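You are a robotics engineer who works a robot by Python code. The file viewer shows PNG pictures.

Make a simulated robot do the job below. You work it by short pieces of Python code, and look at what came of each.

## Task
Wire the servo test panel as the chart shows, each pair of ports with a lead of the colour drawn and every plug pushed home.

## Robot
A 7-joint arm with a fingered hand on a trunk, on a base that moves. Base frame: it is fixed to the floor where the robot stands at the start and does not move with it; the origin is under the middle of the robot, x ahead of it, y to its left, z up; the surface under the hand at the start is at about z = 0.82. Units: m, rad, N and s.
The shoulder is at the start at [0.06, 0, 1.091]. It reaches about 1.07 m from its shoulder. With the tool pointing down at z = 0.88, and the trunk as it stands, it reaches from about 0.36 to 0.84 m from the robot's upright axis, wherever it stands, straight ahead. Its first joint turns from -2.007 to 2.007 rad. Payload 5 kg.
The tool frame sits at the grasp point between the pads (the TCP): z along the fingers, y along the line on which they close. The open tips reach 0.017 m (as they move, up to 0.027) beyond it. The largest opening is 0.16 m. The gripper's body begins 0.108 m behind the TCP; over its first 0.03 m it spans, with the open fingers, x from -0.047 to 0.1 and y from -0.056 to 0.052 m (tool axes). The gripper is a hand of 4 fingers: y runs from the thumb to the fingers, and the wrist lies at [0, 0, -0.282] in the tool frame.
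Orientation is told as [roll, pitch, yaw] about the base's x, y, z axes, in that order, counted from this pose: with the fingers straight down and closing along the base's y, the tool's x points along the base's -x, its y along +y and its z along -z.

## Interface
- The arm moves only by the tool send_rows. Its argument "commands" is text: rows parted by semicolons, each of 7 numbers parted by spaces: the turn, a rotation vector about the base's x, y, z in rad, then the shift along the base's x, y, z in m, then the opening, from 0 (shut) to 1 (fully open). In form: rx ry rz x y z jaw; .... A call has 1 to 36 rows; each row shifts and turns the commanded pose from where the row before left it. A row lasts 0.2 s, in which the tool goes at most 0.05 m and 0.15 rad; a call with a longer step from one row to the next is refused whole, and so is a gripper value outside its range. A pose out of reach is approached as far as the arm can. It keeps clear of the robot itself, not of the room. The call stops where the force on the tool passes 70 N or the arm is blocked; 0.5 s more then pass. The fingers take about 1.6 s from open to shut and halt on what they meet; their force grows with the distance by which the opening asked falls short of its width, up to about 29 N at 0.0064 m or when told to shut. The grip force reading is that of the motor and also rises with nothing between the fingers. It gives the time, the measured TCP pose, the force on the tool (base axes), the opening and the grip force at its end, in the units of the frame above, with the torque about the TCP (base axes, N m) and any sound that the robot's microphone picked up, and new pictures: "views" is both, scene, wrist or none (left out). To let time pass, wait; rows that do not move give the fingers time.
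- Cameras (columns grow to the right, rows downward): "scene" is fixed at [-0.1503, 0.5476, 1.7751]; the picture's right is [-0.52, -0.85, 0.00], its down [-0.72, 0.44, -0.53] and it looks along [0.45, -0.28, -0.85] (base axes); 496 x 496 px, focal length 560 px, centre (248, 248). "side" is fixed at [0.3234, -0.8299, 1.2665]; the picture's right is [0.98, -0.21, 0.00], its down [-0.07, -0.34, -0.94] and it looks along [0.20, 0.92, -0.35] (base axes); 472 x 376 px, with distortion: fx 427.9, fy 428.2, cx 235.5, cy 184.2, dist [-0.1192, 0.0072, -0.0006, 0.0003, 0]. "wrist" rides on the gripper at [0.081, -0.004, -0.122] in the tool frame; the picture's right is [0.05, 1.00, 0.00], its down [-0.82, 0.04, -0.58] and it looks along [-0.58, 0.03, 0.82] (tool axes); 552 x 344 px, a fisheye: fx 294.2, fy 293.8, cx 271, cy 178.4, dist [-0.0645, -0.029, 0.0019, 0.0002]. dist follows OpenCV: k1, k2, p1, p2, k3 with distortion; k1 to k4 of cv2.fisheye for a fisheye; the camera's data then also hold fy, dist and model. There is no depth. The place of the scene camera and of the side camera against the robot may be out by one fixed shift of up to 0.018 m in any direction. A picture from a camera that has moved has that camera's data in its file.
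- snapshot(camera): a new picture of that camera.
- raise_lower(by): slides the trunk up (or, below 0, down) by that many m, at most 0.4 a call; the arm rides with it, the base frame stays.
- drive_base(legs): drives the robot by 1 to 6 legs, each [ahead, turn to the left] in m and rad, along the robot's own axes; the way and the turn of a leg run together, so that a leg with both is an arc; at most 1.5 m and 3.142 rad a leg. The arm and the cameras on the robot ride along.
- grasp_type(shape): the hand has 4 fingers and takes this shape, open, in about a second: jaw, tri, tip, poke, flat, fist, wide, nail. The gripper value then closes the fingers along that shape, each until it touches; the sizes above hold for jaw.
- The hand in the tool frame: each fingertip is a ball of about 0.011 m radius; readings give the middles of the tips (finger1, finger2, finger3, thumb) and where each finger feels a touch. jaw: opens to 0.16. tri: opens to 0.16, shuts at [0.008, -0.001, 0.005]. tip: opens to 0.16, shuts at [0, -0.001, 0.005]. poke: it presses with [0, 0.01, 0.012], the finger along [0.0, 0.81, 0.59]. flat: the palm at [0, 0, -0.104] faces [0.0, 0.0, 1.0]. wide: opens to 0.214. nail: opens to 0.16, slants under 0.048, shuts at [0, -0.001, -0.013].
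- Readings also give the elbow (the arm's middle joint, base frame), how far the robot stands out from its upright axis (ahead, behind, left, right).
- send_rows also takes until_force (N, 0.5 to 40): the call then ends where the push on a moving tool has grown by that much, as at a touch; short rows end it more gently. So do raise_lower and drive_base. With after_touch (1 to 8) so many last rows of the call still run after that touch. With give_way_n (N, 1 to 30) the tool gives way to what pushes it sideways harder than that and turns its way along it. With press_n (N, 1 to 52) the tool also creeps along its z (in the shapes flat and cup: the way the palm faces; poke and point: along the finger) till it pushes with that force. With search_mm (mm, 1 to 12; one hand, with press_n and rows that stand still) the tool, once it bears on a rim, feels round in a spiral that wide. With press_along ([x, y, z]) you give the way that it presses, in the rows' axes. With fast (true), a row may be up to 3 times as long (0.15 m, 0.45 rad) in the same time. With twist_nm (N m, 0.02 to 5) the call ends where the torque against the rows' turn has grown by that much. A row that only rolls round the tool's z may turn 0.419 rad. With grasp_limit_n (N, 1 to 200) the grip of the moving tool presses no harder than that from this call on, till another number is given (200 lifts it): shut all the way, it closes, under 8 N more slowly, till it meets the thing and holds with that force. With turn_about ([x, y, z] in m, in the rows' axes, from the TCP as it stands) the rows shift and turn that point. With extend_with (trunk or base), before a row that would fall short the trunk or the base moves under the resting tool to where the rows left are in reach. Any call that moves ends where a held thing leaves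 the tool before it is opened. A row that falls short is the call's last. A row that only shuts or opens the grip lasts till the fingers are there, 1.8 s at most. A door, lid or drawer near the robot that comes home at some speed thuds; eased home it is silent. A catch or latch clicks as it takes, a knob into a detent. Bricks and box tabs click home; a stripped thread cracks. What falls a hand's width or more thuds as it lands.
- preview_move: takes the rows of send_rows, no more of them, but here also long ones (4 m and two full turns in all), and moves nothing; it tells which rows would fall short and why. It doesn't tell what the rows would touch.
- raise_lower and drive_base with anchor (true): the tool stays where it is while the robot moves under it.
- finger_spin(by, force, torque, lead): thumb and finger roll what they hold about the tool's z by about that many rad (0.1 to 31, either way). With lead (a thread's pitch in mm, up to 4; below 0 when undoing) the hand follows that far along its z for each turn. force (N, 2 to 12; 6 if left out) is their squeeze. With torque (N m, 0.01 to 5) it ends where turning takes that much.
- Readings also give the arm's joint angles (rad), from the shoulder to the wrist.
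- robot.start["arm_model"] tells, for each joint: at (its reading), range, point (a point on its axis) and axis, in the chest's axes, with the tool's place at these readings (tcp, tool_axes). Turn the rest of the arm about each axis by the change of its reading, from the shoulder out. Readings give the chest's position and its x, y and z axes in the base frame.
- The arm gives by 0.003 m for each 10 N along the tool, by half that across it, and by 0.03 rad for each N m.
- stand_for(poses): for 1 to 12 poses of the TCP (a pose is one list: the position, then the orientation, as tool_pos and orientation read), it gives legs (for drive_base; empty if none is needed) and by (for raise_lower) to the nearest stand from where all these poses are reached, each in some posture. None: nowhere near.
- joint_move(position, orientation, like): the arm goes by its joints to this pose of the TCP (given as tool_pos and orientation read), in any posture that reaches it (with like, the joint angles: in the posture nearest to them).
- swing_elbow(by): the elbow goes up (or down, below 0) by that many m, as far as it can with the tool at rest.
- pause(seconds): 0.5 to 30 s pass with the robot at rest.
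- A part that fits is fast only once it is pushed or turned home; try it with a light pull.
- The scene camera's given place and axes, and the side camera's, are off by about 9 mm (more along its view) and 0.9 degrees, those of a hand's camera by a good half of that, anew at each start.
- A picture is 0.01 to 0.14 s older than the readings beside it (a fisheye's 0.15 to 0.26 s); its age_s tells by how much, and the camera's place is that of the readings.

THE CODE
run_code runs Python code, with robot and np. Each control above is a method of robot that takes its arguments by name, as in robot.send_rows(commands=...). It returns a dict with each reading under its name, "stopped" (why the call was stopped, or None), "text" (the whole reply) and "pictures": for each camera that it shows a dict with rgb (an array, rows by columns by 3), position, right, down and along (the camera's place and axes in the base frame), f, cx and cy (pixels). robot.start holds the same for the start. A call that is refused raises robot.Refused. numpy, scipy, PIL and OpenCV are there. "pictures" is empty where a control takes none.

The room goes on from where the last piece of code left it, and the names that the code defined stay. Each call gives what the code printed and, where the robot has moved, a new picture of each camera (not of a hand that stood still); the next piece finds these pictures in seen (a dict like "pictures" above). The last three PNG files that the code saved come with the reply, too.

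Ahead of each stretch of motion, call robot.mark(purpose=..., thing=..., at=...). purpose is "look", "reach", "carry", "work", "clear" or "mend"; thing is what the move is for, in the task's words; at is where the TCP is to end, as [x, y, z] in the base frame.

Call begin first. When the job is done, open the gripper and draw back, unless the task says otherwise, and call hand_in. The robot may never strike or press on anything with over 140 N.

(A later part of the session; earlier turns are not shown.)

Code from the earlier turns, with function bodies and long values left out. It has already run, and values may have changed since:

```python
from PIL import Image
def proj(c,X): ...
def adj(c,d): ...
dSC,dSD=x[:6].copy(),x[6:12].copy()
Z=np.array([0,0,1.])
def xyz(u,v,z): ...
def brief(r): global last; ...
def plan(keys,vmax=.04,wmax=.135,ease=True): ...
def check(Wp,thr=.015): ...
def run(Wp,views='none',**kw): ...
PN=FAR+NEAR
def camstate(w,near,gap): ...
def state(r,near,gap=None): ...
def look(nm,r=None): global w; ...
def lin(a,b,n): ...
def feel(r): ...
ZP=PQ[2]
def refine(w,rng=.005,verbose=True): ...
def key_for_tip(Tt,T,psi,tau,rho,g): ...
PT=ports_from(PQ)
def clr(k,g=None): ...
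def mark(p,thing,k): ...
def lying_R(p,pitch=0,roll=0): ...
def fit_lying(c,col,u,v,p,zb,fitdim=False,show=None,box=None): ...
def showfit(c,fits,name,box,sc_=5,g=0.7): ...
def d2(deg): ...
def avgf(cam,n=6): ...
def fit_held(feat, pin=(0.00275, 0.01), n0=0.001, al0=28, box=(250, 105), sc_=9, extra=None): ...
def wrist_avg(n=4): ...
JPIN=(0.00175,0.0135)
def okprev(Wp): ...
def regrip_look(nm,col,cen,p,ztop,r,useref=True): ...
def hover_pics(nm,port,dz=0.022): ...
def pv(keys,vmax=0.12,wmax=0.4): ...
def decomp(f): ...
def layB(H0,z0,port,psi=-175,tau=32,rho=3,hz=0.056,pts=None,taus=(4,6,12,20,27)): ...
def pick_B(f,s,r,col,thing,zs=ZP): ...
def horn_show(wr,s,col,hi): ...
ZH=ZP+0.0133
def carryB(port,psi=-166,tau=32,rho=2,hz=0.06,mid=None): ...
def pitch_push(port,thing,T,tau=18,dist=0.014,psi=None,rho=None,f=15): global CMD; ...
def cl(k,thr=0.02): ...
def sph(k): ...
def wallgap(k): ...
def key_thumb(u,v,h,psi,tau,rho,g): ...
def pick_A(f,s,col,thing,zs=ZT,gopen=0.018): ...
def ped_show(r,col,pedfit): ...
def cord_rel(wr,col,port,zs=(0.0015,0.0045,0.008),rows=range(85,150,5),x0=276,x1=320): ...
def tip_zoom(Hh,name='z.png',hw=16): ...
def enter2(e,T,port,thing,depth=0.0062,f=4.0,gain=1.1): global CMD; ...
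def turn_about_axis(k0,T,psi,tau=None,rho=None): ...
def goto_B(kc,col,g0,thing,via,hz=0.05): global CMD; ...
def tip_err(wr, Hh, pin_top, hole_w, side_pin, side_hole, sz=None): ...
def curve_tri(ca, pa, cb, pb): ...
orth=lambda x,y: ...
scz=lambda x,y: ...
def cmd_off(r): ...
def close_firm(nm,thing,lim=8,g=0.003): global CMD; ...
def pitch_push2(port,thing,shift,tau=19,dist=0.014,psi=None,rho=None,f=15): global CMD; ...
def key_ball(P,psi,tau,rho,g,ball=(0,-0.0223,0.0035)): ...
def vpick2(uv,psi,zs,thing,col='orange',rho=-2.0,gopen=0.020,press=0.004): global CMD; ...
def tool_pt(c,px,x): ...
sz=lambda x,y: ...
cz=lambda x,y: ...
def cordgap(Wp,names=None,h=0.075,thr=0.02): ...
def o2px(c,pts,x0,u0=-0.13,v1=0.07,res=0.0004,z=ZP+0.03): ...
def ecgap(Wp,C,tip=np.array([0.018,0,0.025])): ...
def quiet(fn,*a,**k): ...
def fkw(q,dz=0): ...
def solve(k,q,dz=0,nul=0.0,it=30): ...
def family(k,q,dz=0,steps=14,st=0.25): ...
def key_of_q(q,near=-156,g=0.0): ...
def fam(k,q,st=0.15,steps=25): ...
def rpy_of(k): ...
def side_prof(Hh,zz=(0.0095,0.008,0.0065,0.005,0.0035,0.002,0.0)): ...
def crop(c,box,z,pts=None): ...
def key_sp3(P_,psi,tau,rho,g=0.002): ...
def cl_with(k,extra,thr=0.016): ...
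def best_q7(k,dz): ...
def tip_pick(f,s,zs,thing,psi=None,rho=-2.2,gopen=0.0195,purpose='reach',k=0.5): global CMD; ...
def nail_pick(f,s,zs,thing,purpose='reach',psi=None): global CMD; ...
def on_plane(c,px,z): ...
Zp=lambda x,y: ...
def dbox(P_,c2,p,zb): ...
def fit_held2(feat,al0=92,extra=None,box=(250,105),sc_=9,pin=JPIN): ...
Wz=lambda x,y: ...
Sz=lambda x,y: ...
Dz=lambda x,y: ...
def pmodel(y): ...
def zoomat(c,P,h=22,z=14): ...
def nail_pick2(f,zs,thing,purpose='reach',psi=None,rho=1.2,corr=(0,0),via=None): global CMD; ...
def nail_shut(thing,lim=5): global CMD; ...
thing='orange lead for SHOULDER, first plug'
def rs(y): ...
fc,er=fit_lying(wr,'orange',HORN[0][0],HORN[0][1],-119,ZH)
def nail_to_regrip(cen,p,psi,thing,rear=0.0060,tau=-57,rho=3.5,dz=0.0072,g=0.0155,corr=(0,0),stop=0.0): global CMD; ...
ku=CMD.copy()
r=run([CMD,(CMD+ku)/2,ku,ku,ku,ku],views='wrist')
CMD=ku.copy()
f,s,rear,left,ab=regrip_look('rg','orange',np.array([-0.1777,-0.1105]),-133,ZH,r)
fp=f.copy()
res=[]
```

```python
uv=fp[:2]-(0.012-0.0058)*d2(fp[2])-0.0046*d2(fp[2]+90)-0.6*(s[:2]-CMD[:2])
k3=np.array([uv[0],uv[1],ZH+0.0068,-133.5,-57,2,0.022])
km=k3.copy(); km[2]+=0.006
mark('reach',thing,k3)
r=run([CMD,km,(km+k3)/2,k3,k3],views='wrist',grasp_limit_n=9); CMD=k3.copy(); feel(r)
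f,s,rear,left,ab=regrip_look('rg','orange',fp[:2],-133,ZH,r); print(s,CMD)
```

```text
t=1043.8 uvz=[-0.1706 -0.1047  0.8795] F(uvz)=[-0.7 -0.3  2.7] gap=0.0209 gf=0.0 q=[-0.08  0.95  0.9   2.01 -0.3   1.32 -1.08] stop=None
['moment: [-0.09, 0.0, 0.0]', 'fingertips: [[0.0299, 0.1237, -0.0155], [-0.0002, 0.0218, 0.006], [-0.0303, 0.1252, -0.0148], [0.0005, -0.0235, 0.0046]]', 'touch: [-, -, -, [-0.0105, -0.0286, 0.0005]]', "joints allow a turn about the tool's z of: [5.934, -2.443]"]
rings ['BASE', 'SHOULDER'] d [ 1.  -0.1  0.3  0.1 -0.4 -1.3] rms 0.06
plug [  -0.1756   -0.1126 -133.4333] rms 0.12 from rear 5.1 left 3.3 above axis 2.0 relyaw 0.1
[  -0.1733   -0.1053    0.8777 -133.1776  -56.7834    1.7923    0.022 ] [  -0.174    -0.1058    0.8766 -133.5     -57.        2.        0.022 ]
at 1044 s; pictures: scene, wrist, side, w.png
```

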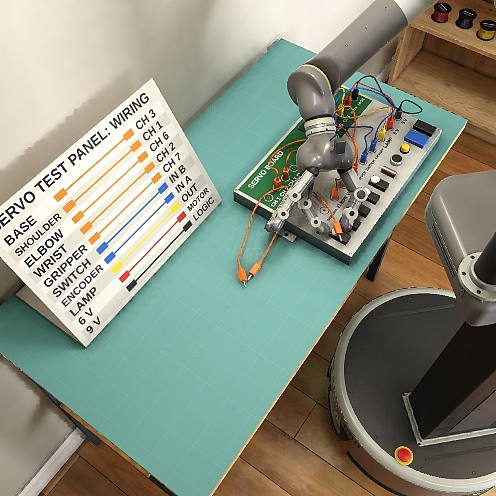

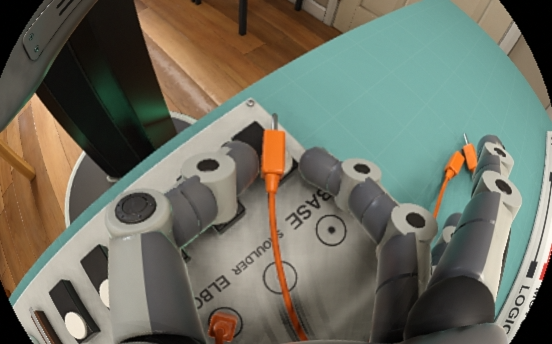

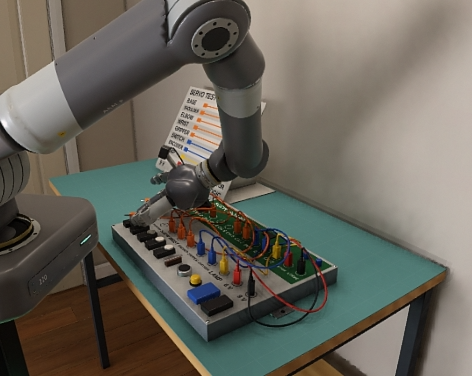

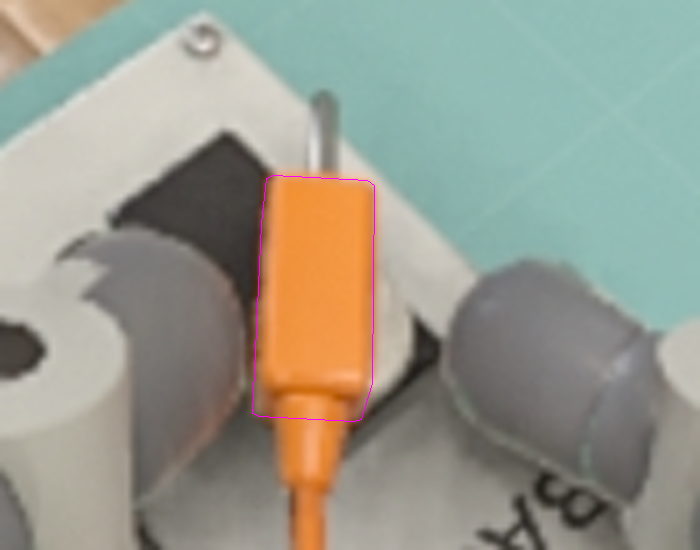

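```python
k2=CMD.copy(); k2[6]=0.003; k2[:2]+=0.0008*d2(CMD[3])
k1=(CMD+k2)/2; k1[6]=0.015
mark('reach',thing,k2)
r=run([CMD,k1,k2,k2,k2],grasp_limit_n=9,views='wrist'); CMD=k2.copy(); feel(r)
f,s,rear,left,ab=regrip_look('rg2','orange',f[:2],-133,ZH,r); print(s,CMD)
```

```text
t=1045.5 uvz=[-0.1705 -0.1046  0.8794] F(uvz)=[0.5 1.3 1.9] gap=0.0128 gf=8.9 q=[-0.08  0.95  0.9   2.01 -0.3   1.32 -1.08] stop=None
['moment: [0.02, 0.02, -0.02]', 'fingertips: [[0.0303, 0.0994, 0.0031], [0.0001, 0.0153, 0.0043], [-0.0301, 0.1104, -0.0022], [-0.0007, -0.017, 0.0026]]', 'touch: [-, [-0.0028, 0.0095, 0.011], -, [-0.0036, -0.0096, 0.0056]]', "joints allow a turn about the tool's z of: [5.934, -2.618]"]
rings ['BASE', 'SHOULDER', 'ELBOW'] d [ 0.8 -0.3  0.3 -0.  -0.4 -2.7] rms 0.04
plug [  -0.1778   -0.11   -130.4867] rms 0.11 from rear 5.4 left -0.4 above axis 1.9 relyaw 3.0
[  -0.1732   -0.1052    0.8776 -133.2404  -56.7727    1.884     0.003 ] [  -0.1746   -0.1064    0.8766 -133.5     -57.        2.        0.003 ]
at 1046 s; pictures: scene, wrist, side, w.png
```

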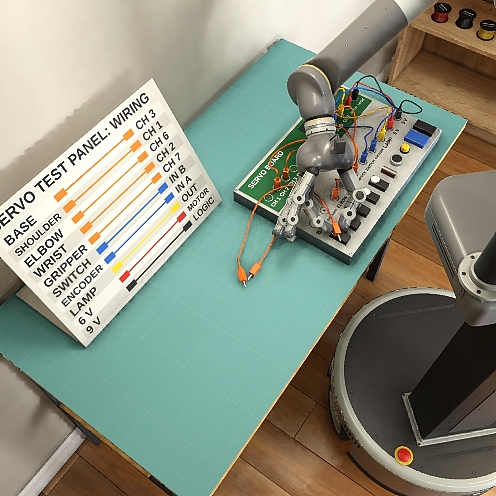

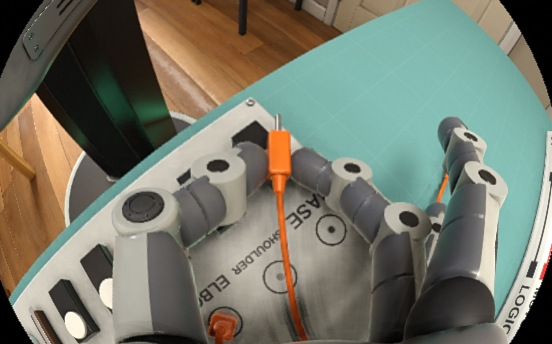

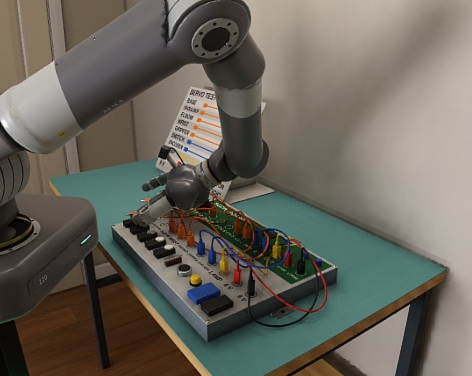

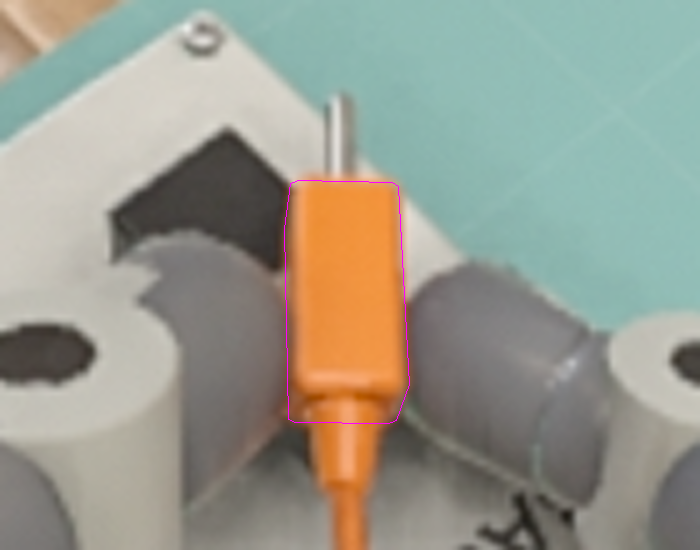

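```python
k1=CMD.copy(); k1[2]+=0.002; k1[6]=0.0; k2=k1.copy(); k2[2]+=0.003; k3=k1.copy(); k3[2]+=0.010
mark('carry',thing,k3)
r=run([CMD,k1,k2,k3,k3],grasp_limit_n=13,views='wrist'); CMD=k3.copy(); feel(r)
w=look('rg3',r); wa=wrist_avg(4)
Image.fromarray(crop(wa,(250,105,310,195),9)).save('w.png')
Image.fromarray(crop(avgf('side',6),(100,165,260,260),7)).save('a.png')
```

```text
t=1046.6 uvz=[-0.1712 -0.1029  0.8905] F(uvz)=[-0.   0.4 -0.5] gap=0.0113 gf=5.5 q=[-0.07  0.92  0.92  2.02 -0.29  1.34 -1.08] stop=None
['moment: [0.03, 0.01, 0.0]', 'fingertips: [[0.0299, 0.0955, 0.0056], [-0.0007, 0.0143, 0.0061], [-0.0307, 0.0959, 0.0046], [-0.0007, -0.017, 0.0026]]', 'touch: [-, [-0.0006, 0.0063, 0.0058], -, [0.0, -0.0055, 0.0043]]', "joints allow a turn about the tool's z of: [5.934, -2.618]"]
at 1047 s; pictures: scene, wrist, side, w.png, a.png
```

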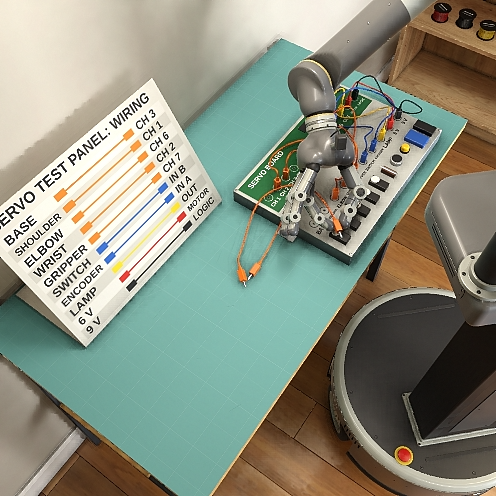

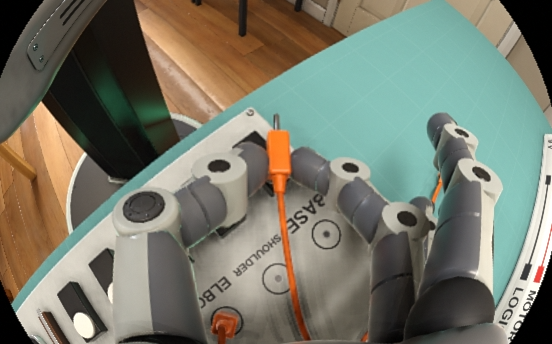

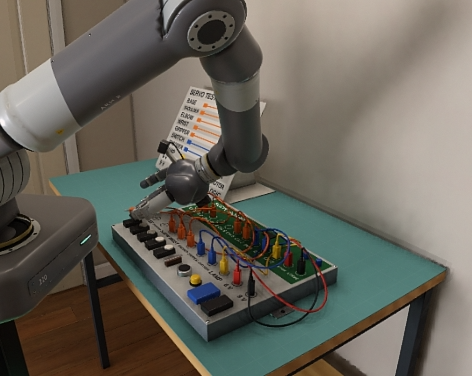

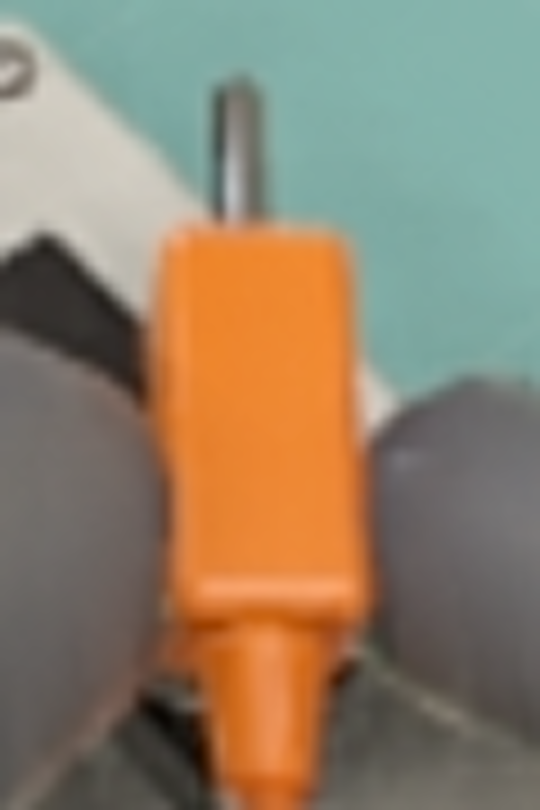

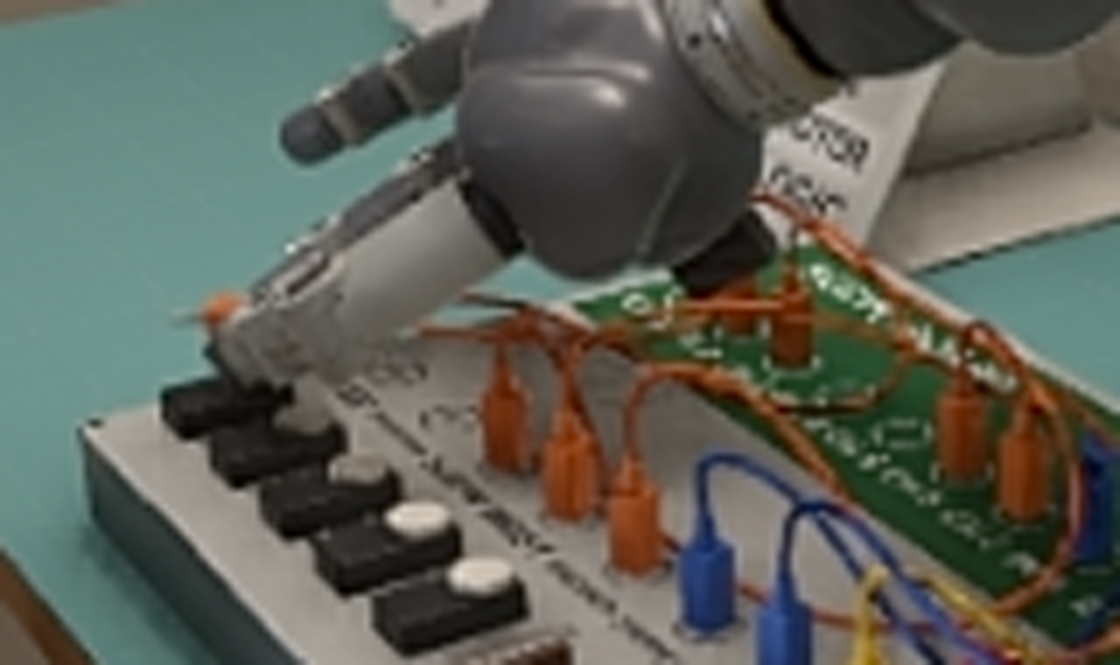

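```python
par,T=fit_held(dict(tip=(238,72),fl=(183,233),fr=(343,236),rl=(193,592),rr=(361,592),rb=668),pin=JPIN,n0=0.002,al0=33)
port='SHOULDER'; Hh=PT[PN.index(port)]
for psi in (-135,-143,-150,-160):
    k=key_for_tip(T,Hh-0.004*Z,psi,31,3,0.0); kk=k.copy(); kk[2]=ZP+0.0165; kk[4]=21; ko=kk.copy(); ko[6]=0.022
    print(psi,np.round(k,4),cl(k,0.012),cl(kk,0.012),cl(ko,0.012)); cordgap([k,kk,ko],h=0.06,thr=0.012)
```

```text
par [ 2.1 -0.3  7.7 37.8 -3.5  6.6] sd [0.4 0.2 0.7 0.7 0.3 1.5] tip [ 0.0177 -0.0019  0.0278] res [ 2.3 -0.1 -2.7 -2.1  1.8 -0.5 -1.9  0.5  2.9  1.8 -3.3  1.   0.8  0.8]
-135 [  -0.1354   -0.0591    0.8855 -135.       31.        3.        0.    ] {'thumb/ELBOW': 12} {'fing/panel': 7, 'thumb/panel': 6, 'thumb/ELBOW': 12} {'fing/panel': 8, 'thumb/panel': 6, 'thumb/ELBOW': 9}
cords: {}
-143 [  -0.1353   -0.0592    0.8855 -143.       31.        3.        0.    ] {'sp1/panel': 12} {'fing/panel': 7, 'thumb/panel': 6, 'sp1/panel': 6} {'fing/panel': 8, 'thumb/panel': 6}
cords: {}
-150 [  -0.1353   -0.0593    0.8855 -150.       31.        3.        0.    ] {'sp1/panel': 10} {'fing/panel': 7, 'thumb/panel': 6, 'sp1/panel': 2, 'sp3/CH2': 4} {'fing/panel': 8, 'thumb/panel': 6, 'thumb/servos': 11}
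cords: {'sp3/CH2': (11, 1)}
-160 [  -0.1352   -0.0594    0.8855 -160.       31.        3.        0.    ] {'sp1/panel': 9, 'sp3/CH2': 9} {'fing/panel': 7, 'thumb/panel': 6, 'sp1/panel': 2, 'sp3/CH2': -2} {'fing/panel': 8, 'thumb/panel': 6, 'thumb/servos': 9, 'sp3/CH2': 7}
cords: {'sp3/CH2': (3, 1), 'sp3d/CH2': (7, 2)}
at 1047 s; pictures: none, as the robot has not moved
```

```python
kh=key_for_tip(T,Hh+0.009*Z,-143,32,3,0.0)
k1=CMD.copy(); k1[2]+=0.018; k1[4]+=6
ks=[CMD,k1,np.array([-0.158,-0.086,ZP+0.078,-137,-22,3,0]),np.array([-0.141,-0.065,ZP+0.078,-142,16,3,0]),kh]
Wp=list(plan(ks,vmax=0.02,wmax=0.125)); check(Wp,0.012); cordgap(Wp,h=0.06,thr=0.01)
if okprev(Wp):
    mark('carry',thing,kh)
    r=run(Wp+[kh],views='wrist',grasp_limit_n=19); feel(r)
    if not r['stopped']: CMD=kh.copy()
    w,wr,s,sdp=hover_pics('hovS',port)
```

```text
rows 15 tight: {'fing/servos': (11, 0), 'thumb/servos': (10, 0)}
cords: {}
every row is in reach
t=1050.3 uvz=[-0.137  -0.0599  0.9035] F(uvz)=[-1.1 -0.3 -0.2] gap=0.0089 gf=8.5 q=[-0.78  0.33  0.86  2.38 -1.38  1.13  0.72] stop=None
['moment: [0.01, 0.0, 0.01]', 'fingertips: [[0.0293, 0.0941, 0.0046], [-0.0007, 0.0143, 0.0061], [-0.0301, 0.0931, 0.0048], [0.0004, -0.0163, 0.0045]]', 'touch: [-, [0.0, 0.0059, 0.0057], -, [0.0002, -0.0058, 0.0048]]', "joints allow a turn about the tool's z of: [2.269, -3.665]"]
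rings ['CH1', 'CH2', 'BASE', 'SHOULDER', 'ELBOW', 'WRIST'] d [-1.3 -1.2  0.3  1.8 -1.3 -1.6] rms 0.07
[  -0.1358   -0.0586    0.9005 -143.1159   32.1221    3.2885    0.    ] [  -0.136    -0.0586    0.8986 -143.0187   32.0222    3.0615    0.0089]
side axis [0.41 0.91] centre col 740 12.5 px/mm; z=0 at row 735
at 1050 s; pictures: scene, wrist, side, w.png
```

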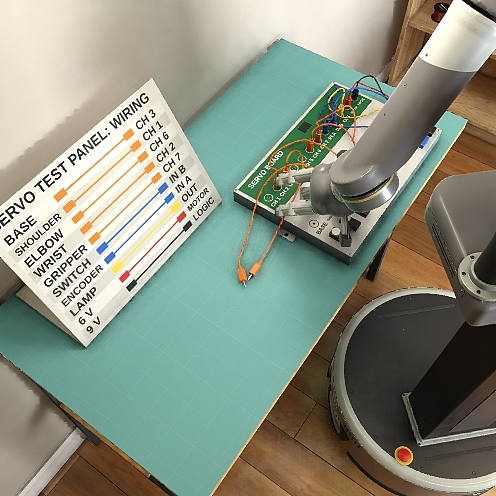

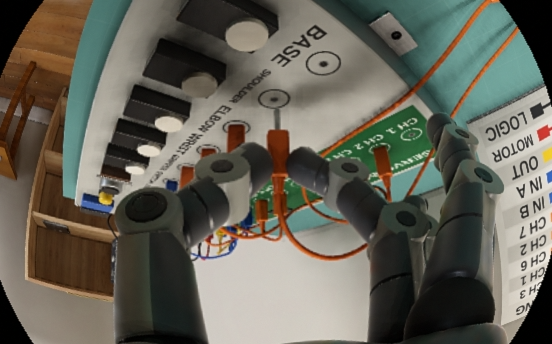

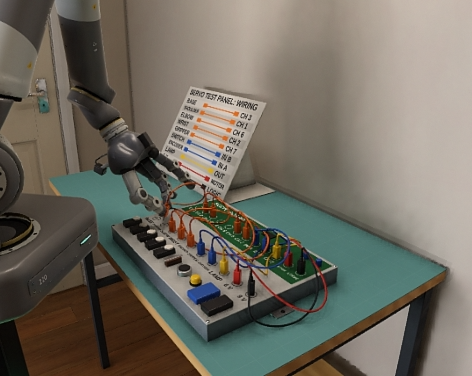

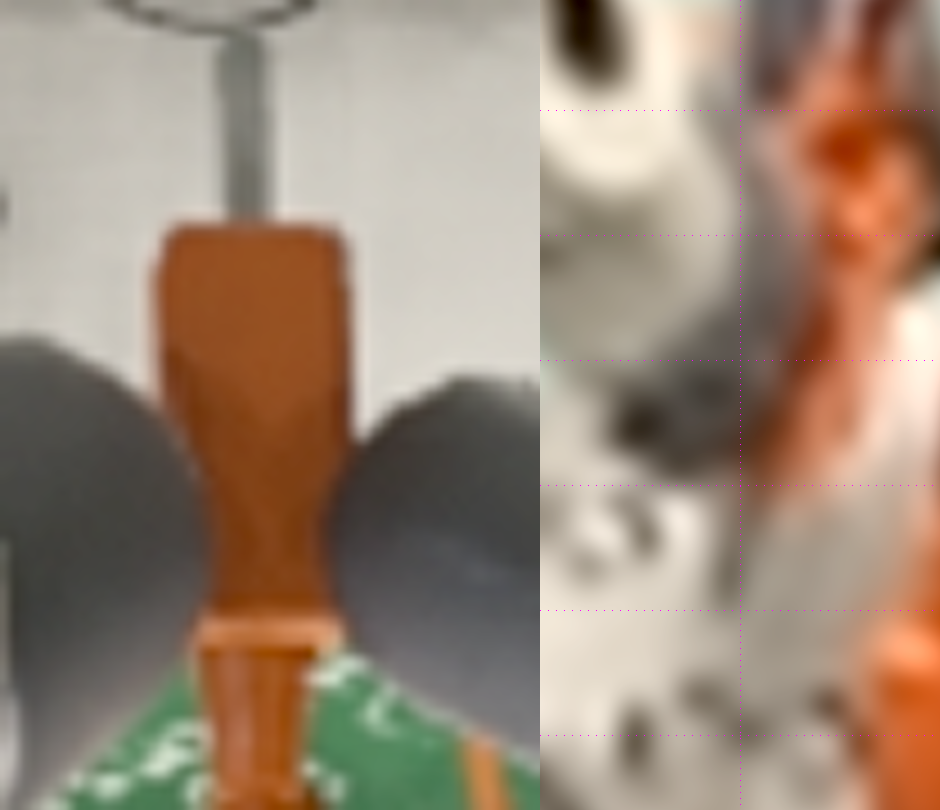

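```python
wa=wrist_avg(8); sd=adj(avgf('side',12),dSD)
A=crop(wa,(250,105,310,205),9)
q=proj(sd,Hh+0.025*Z).ravel().round().astype(int); boxS=np.array([q[0]-18,q[1]-25,q[0]+22,q[1]+20]); B=crop(sd,boxS,20)
Image.fromarray(np.hstack([A,B])).save('a.png'); print(boxS)
par,T=fit_held(dict(tip=(243,33),fl=(172,228),fr=(338,228),rl=(197,622),rr=(343,620)),pin=JPIN,n0=0.004,al0=50)
```

```text
[145 189 185 234]
par [ 2.3 -0.6  8.6 53.7 -3.3  6.9] sd [0.3 0.2 0.7 1.2 0.4 2.1] tip [ 0.0228 -0.0021  0.0236] res [-0.2 -1.4 -0.4  0.2  3.3  1.  -5.3 -0.3  4.6 -0.6  1.5  0.6  0.9]
at 1050 s; pictures: a.png
```

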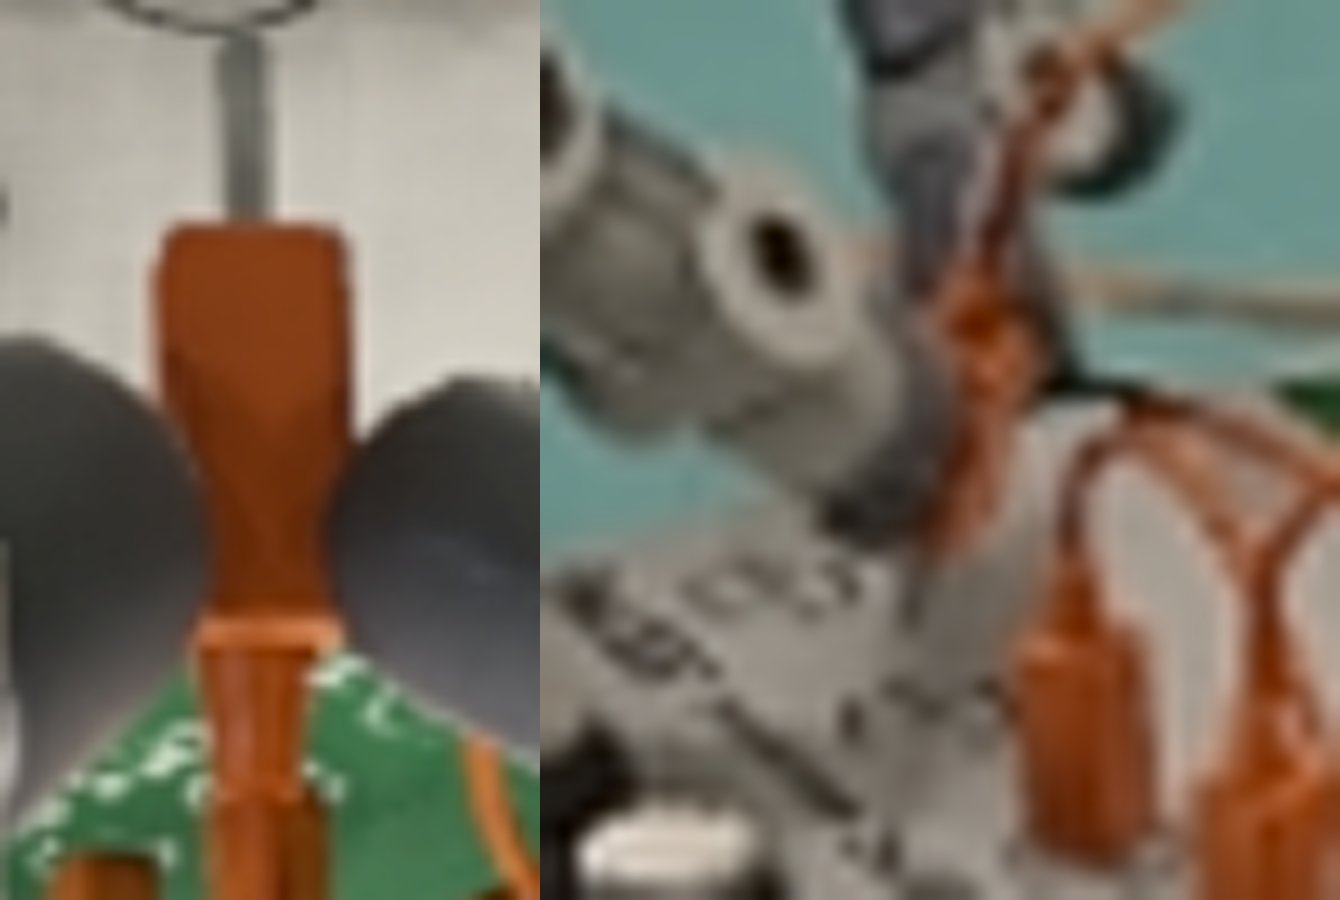

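```python
kk_=(s+np.r_[state(r,CMD[3])[:6],0])/2
par,T=fit_held(dict(tip=(243,33),fl=(168,228),fr=(341,228),rl=(185,622),rr=(355,620)),pin=JPIN,n0=0.0048,al0=52,extra=[(sd,np.array([163.1,218.75]),kk_)])
kh=key_for_tip(T,Hh+0.004*Z,-143,49,3,0.0); kh[:2]-=0.5*(s[:2]-CMD[:2]); kh[2]-=0.0005
ke=kh.copy(); ke[2]-=0.010; print(kh,cl(kh,0.012),cl(ke,0.012))
Wp=list(plan([CMD,kh],vmax=0.01,wmax=0.085))
if okprev(Wp+[ke]):
    mark('carry',thing,kh)
    r=run(Wp+[kh],views='wrist'); feel(r)
    if not r['stopped']: CMD=kh.copy()
    w,wr,s,sdp=hover_pics('hovS2',port); tip_zoom(Hh)
```

```text
par [ 2.  -0.3  9.1 53.  -3.7  2.5] sd [0.3 0.2 0.6 1.1 0.4 2.1] tip [ 0.0223 -0.0019  0.0244] res [ 0.9 -0.2 -0.3  1.   1.8  0.5 -2.2 -0.7  1.4 -1.5  1.3  0.2  0.3 -2.9 -0. ]
[  -0.1391   -0.0625    0.8929 -143.       49.        3.        0.    ] {'sp1/panel': 12} {'sp1/panel': 4}
every row is in reach
t=1052.0 uvz=[-0.1421 -0.0648  0.8975] F(uvz)=[ 0.6 -0.3 -0.2] gap=0.0084 gf=8.3 q=[-1.12  0.53  0.7   2.33 -1.67  1.54  0.88] stop=None
['moment: [0.06, -0.02, 0.03]', 'fingertips: [[0.0298, 0.0932, 0.0055], [-0.0007, 0.0143, 0.0061], [-0.0304, 0.0938, 0.0058], [0.0004, -0.0163, 0.0045]]', 'touch: [-, [-0.0004, 0.0058, 0.0054], -, [-0.0001, -0.0059, 0.0041]]', "joints allow a turn about the tool's z of: [2.094, -3.84]"]
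rings ['BASE', 'SHOULDER'] d [-0.6 -1.3  1.   0.7  0.2 -2.1] rms 0.09
[  -0.1389   -0.0612    0.8937 -143.354    49.2615    2.7331    0.    ] [  -0.14     -0.0627    0.8934 -143.1567   49.4686    2.7956    0.0084]
side axis [0.41 0.91] centre col 740 12.5 px/mm; z=0 at row 735
hole px [292 193] side axis [0.41 0.91] 18 px/mm centre col 864
at 1052 s; pictures: scene, wrist, side, w.png, z.png
```

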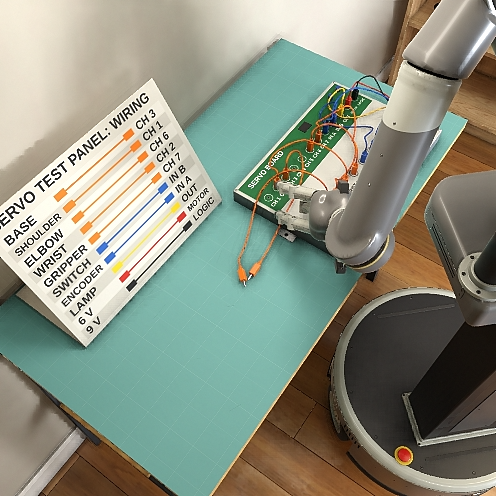

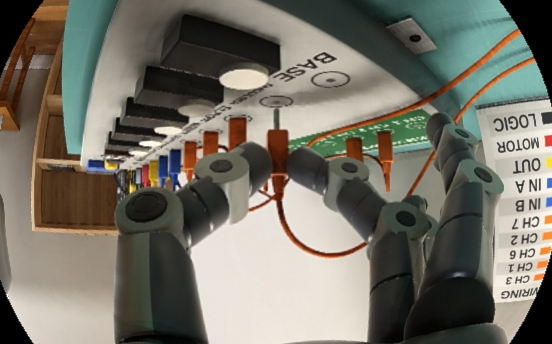

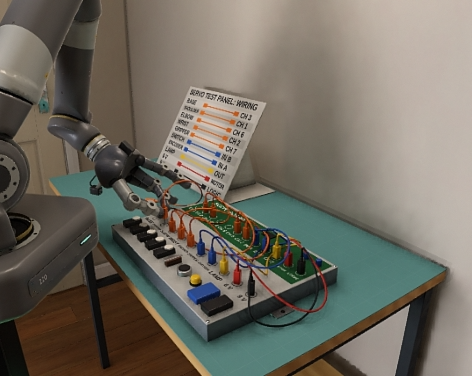

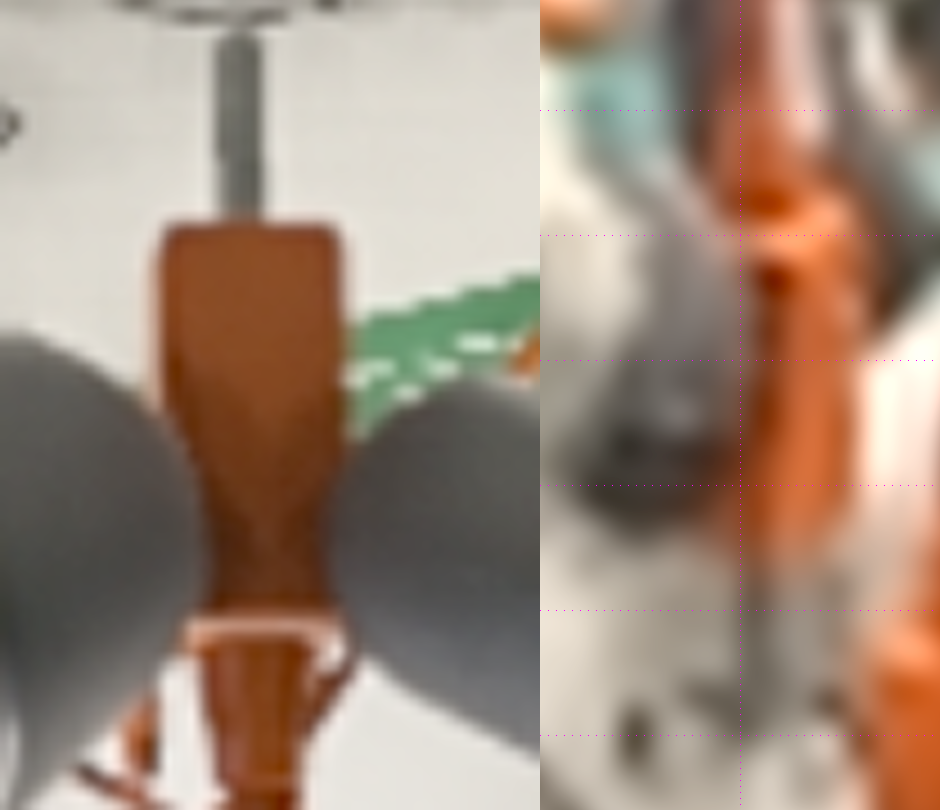

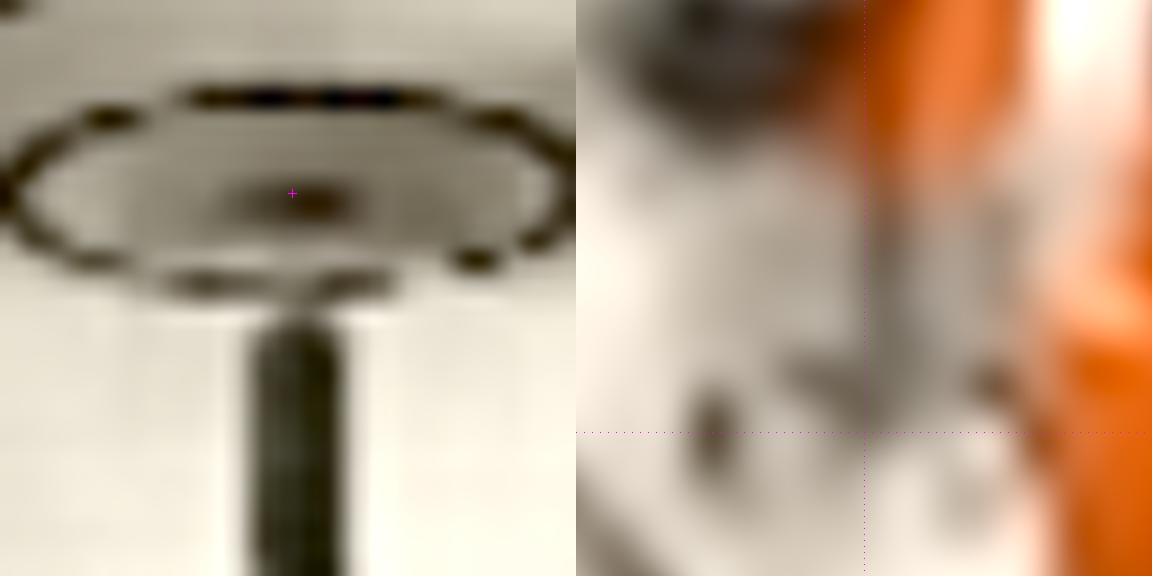

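```python
E=tip_err(wr,Hh,(297,312),(298,197),(881,None),(867,425))
r,w,wr,s,dep=enter2(E,T,port,thing,depth=0.0065,f=3)
sd=adj(avgf('side',10),dSD); Image.fromarray(crop(sd,boxS+[0,4,0,4],20)).save('a.png')
```

```text
tip err mm [0.8  0.49 3.77] res [-0. -0.  0.]
t=1054.2 uvz=[-0.1417 -0.0648  0.8924] F(uvz)=[0.6 0.5 1.6] gap=0.0091 gf=11.6 q=[-1.13  0.54  0.69  2.33 -1.68  1.54  0.9 ] stop=stopped in row 8: the force on the tool changed by as much as was asked; the commanded pose now lies on the row's line, as far along as the tool got
rings ['CH1', 'BASE', 'SHOULDER'] d [-1.7 -0.8  1.3  1.6 -1.7  2.9] rms 0.09
tip depth mm -1.0 []
['moment: [-0.01, 0.02, -0.03]', 'fingertips: [[0.0302, 0.0944, 0.0051], [-0.0007, 0.0143, 0.0061], [-0.0304, 0.0938, 0.0058], [-0.0004, -0.0158, 0.0031]]', 'touch: [-, [0.0002, 0.0052, 0.0052], -, [-0.0003, -0.006, 0.0046]]', "joints allow a turn about the tool's z of: [2.094, -3.84]"]
at 1054 s; pictures: scene, wrist, side, w.png, a.png
```

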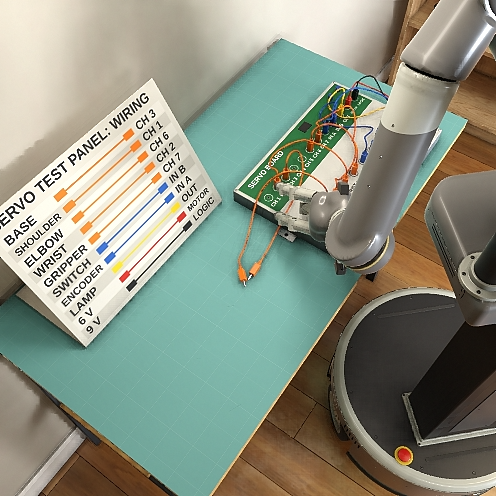

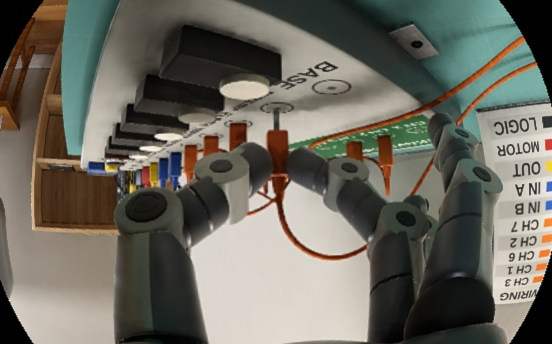

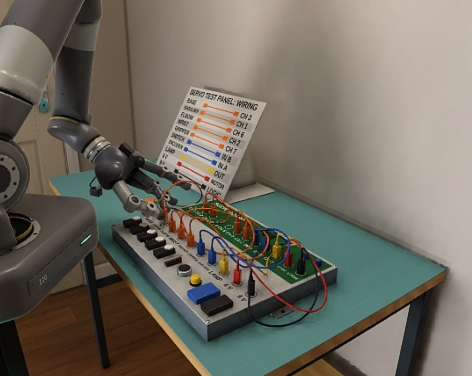

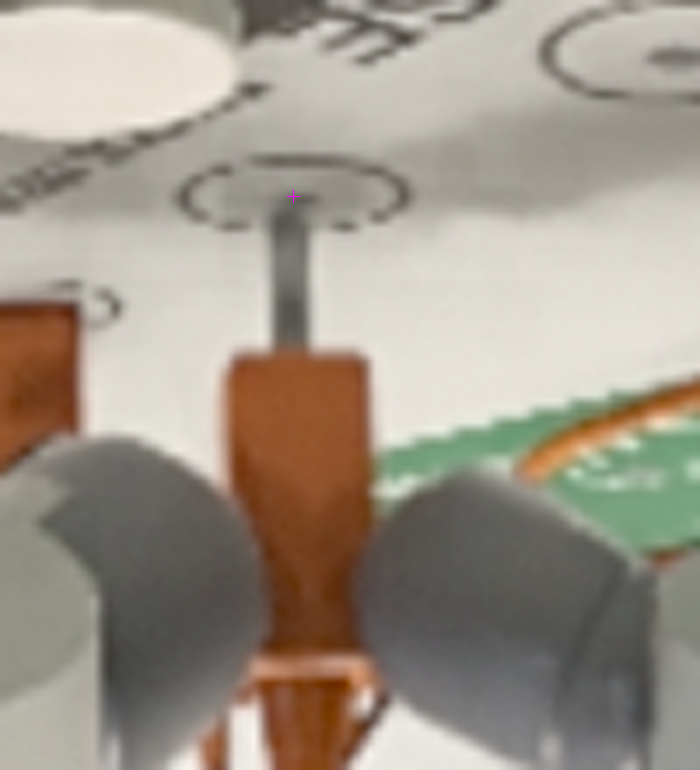

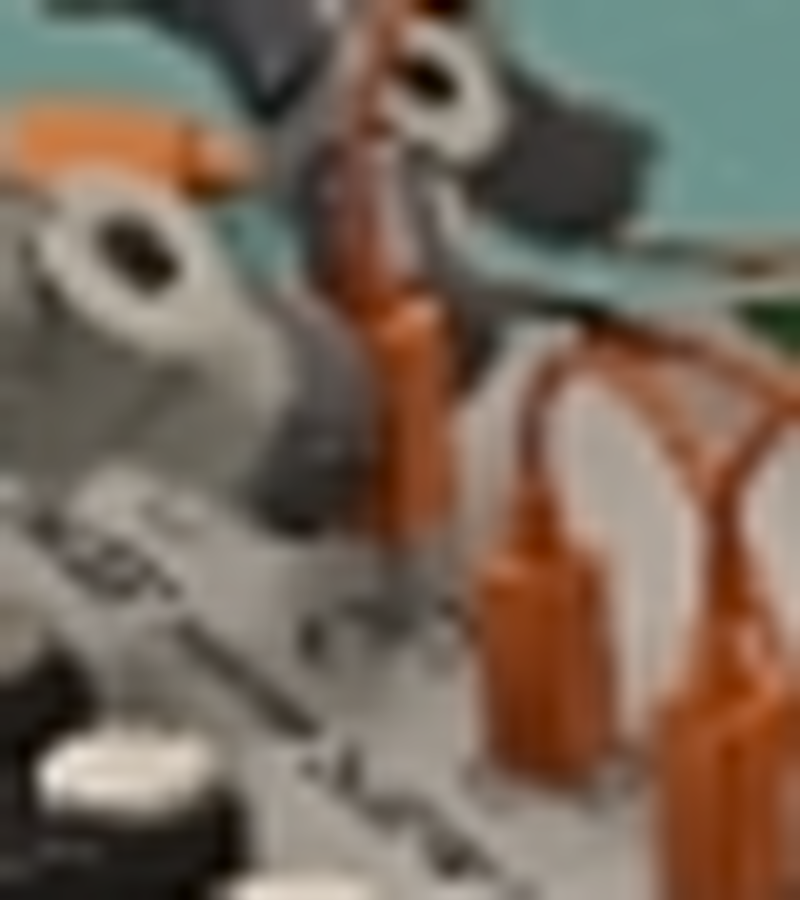

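```python
print(s,state(r,CMD[3]),CMD,cmd_off(r)); tip_zoom(Hh)
```

```text
[  -0.14     -0.0628    0.8904 -143.1302   49.3814    2.8289    0.    ] [  -0.1395   -0.0626    0.8882 -143.3039   49.4072    2.7243    0.0091] [  -0.14     -0.063     0.8879 -143.       49.        3.        0.    ] [-0.0001 -0.0005  0.0008]
hole px [305 182] side axis [0.41 0.91] 18 px/mm centre col 864
at 1054 s; pictures: scene, wrist, side, z.png
```

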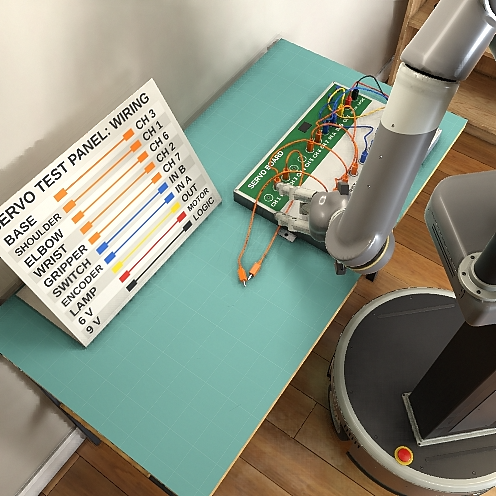

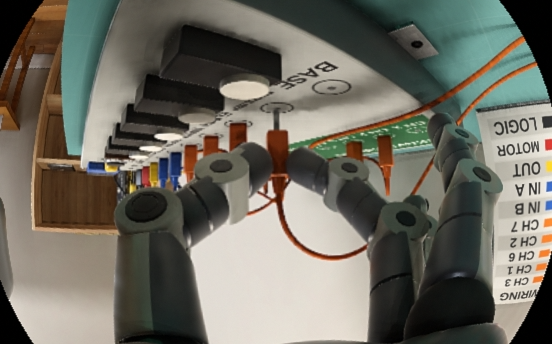

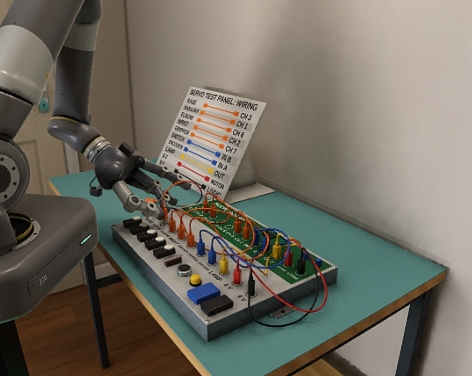

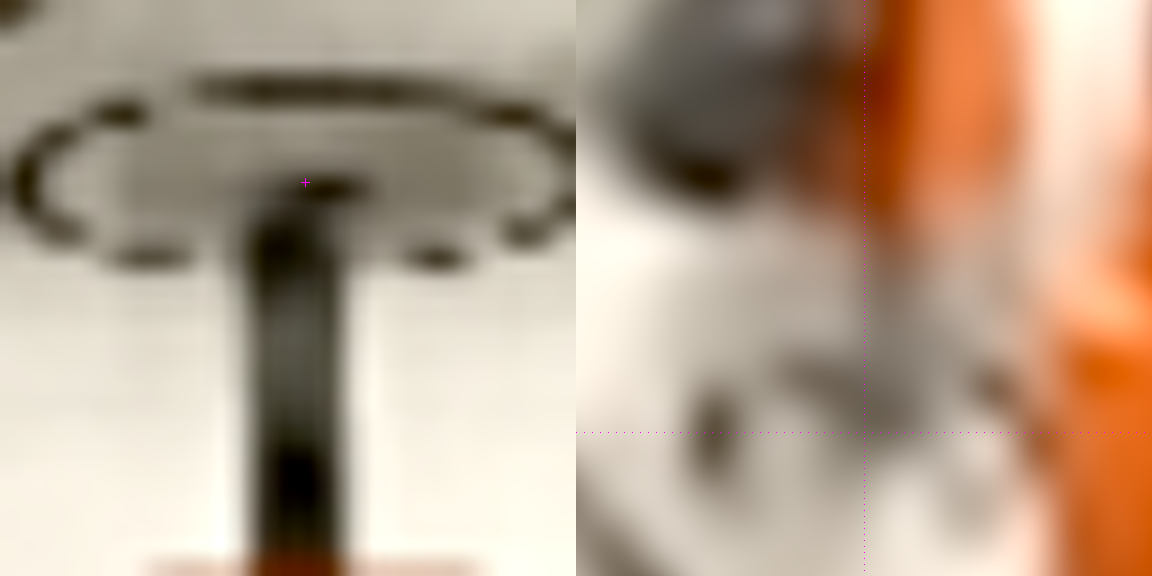

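```python
CMD[:3]+=cmd_off(r)
k1=CMD.copy(); k1[2]+=0.0022; k2=k1.copy(); k2[:2]+=[-0.0016,-0.0005]
mark('work',thing,k2)
r=run([CMD,k1,k2,k2],views='wrist'); CMD=k2.copy(); feel(r)
w=look('s3',r); wa=wrist_avg(3); w['rgb']=wa['rgb'].astype(np.uint8); wr,ob=refine(w); s=camstate(wr,CMD[3],CMD[6]); print(s,state(r,CMD[3]),CMD); tip_zoom(Hh)
```

```text
t=1054.9 uvz=[-0.1429 -0.0664  0.8946] F(uvz)=[0.3 0.5 0.1] gap=0.0089 gf=7.9 q=[-1.13  0.54  0.7   2.33 -1.67  1.54  0.89] stop=None
['moment: [0.0, -0.01, -0.02]', 'fingertips: [[0.0302, 0.0944, 0.0051], [-0.0007, 0.0143, 0.0061], [-0.0297, 0.0953, 0.0051], [-0.0004, -0.0158, 0.0031]]', 'touch: [-, [-0.0005, 0.0054, 0.0049], -, [0.0007, -0.0062, 0.0038]]', "joints allow a turn about the tool's z of: [2.094, -3.84]"]
rings ['BASE', 'SHOULDER'] d [ 0.  -0.8  1.1  0.4 -0.1 -0.8] rms 0.05
[  -0.1405   -0.0626    0.8924 -143.308    49.3586    2.7277    0.    ] [  -0.1408   -0.0643    0.8904 -143.4074   49.3478    2.6902    0.0089] [  -0.1417   -0.064     0.8909 -143.       49.        3.        0.    ]
hole px [295 182] side axis [0.41 0.91] 18 px/mm centre col 864
at 1055 s; pictures: scene, wrist, side, z.png
```

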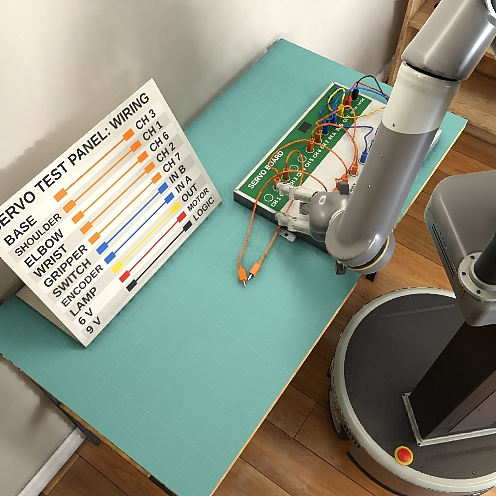

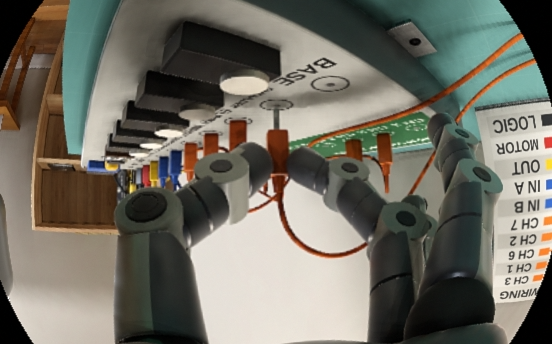

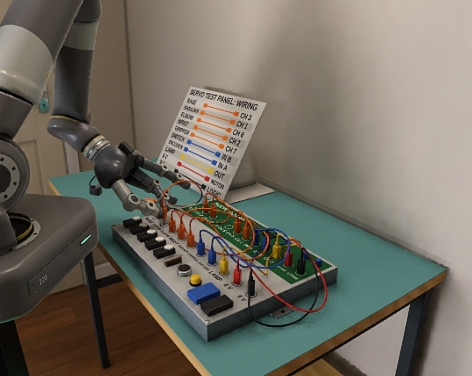

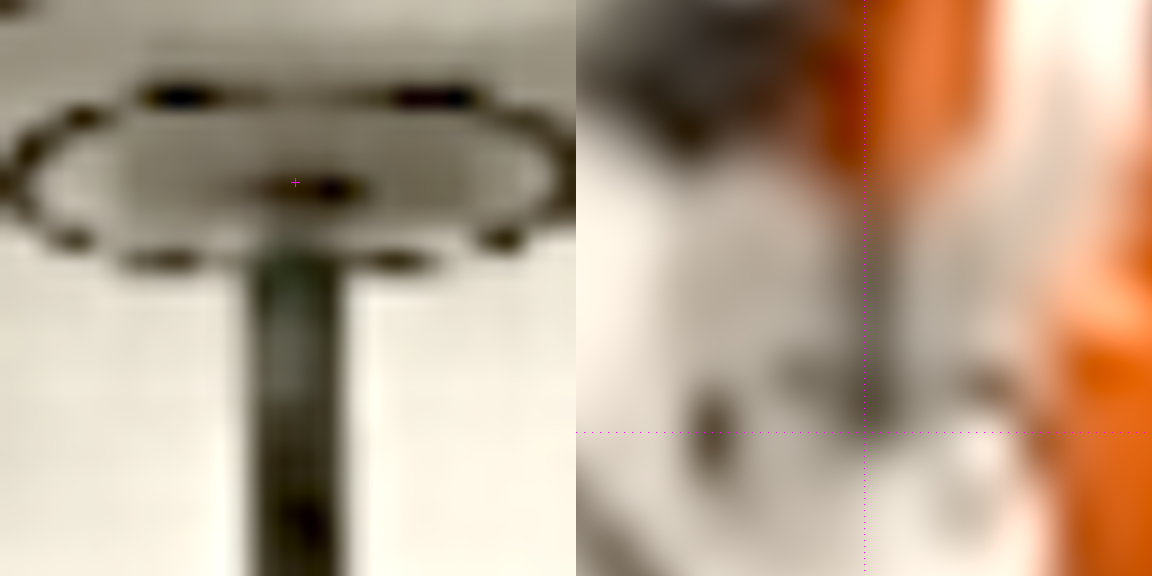

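```python
E=tip_err(wr,Hh,(294,238),(298,183),(871,None),(868,425))
r,w,wr,s,dep=enter2(E,T,port,thing,depth=0.0068,f=3.5,gain=1.5)
print(s,state(r,CMD[3]),CMD)
sd=adj(avgf('side',10),dSD); Image.fromarray(crop(sd,boxS+[0,4,0,4],20)).save('a.png')
```

```text
tip err mm [0.34 0.03 1.93] res [-0.  0.  0.]
t=1057.6 uvz=[-0.1442 -0.0675  0.8884] F(uvz)=[ 0.1 -0.8  1.4] gap=0.0083 gf=14.1 q=[-1.14  0.56  0.69  2.33 -1.68  1.54  0.91] stop=stopped in row 10: the force on the tool changed by as much as was asked; the commanded pose now lies on the row's line, as far along as the tool got
rings ['BASE', 'SHOULDER'] d [ 0.3 -0.4  1.   0.5 -0.2 -0.4] rms 0.04
tip depth mm 4.1 []
['moment: [-0.01, 0.01, -0.04]', 'fingertips: [[0.0302, 0.0944, 0.0051], [-0.0007, 0.0143, 0.0061], [-0.0297, 0.0953, 0.0051], [0.0004, -0.0149, 0.0032]]', 'touch: [-, [0.0, 0.0059, 0.0054], -, [0.0004, -0.0056, 0.0044]]', "joints allow a turn about the tool's z of: [2.094, -3.84]"]
[  -0.1419   -0.0633    0.8852 -143.3167   49.4077    2.7521    0.    ] [  -0.142    -0.0654    0.8842 -143.1836   49.2333    2.6964    0.0083] [  -0.1422   -0.064     0.8834 -143.       49.        3.        0.    ]
at 1058 s; pictures: scene, wrist, side, w.png, a.png
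```

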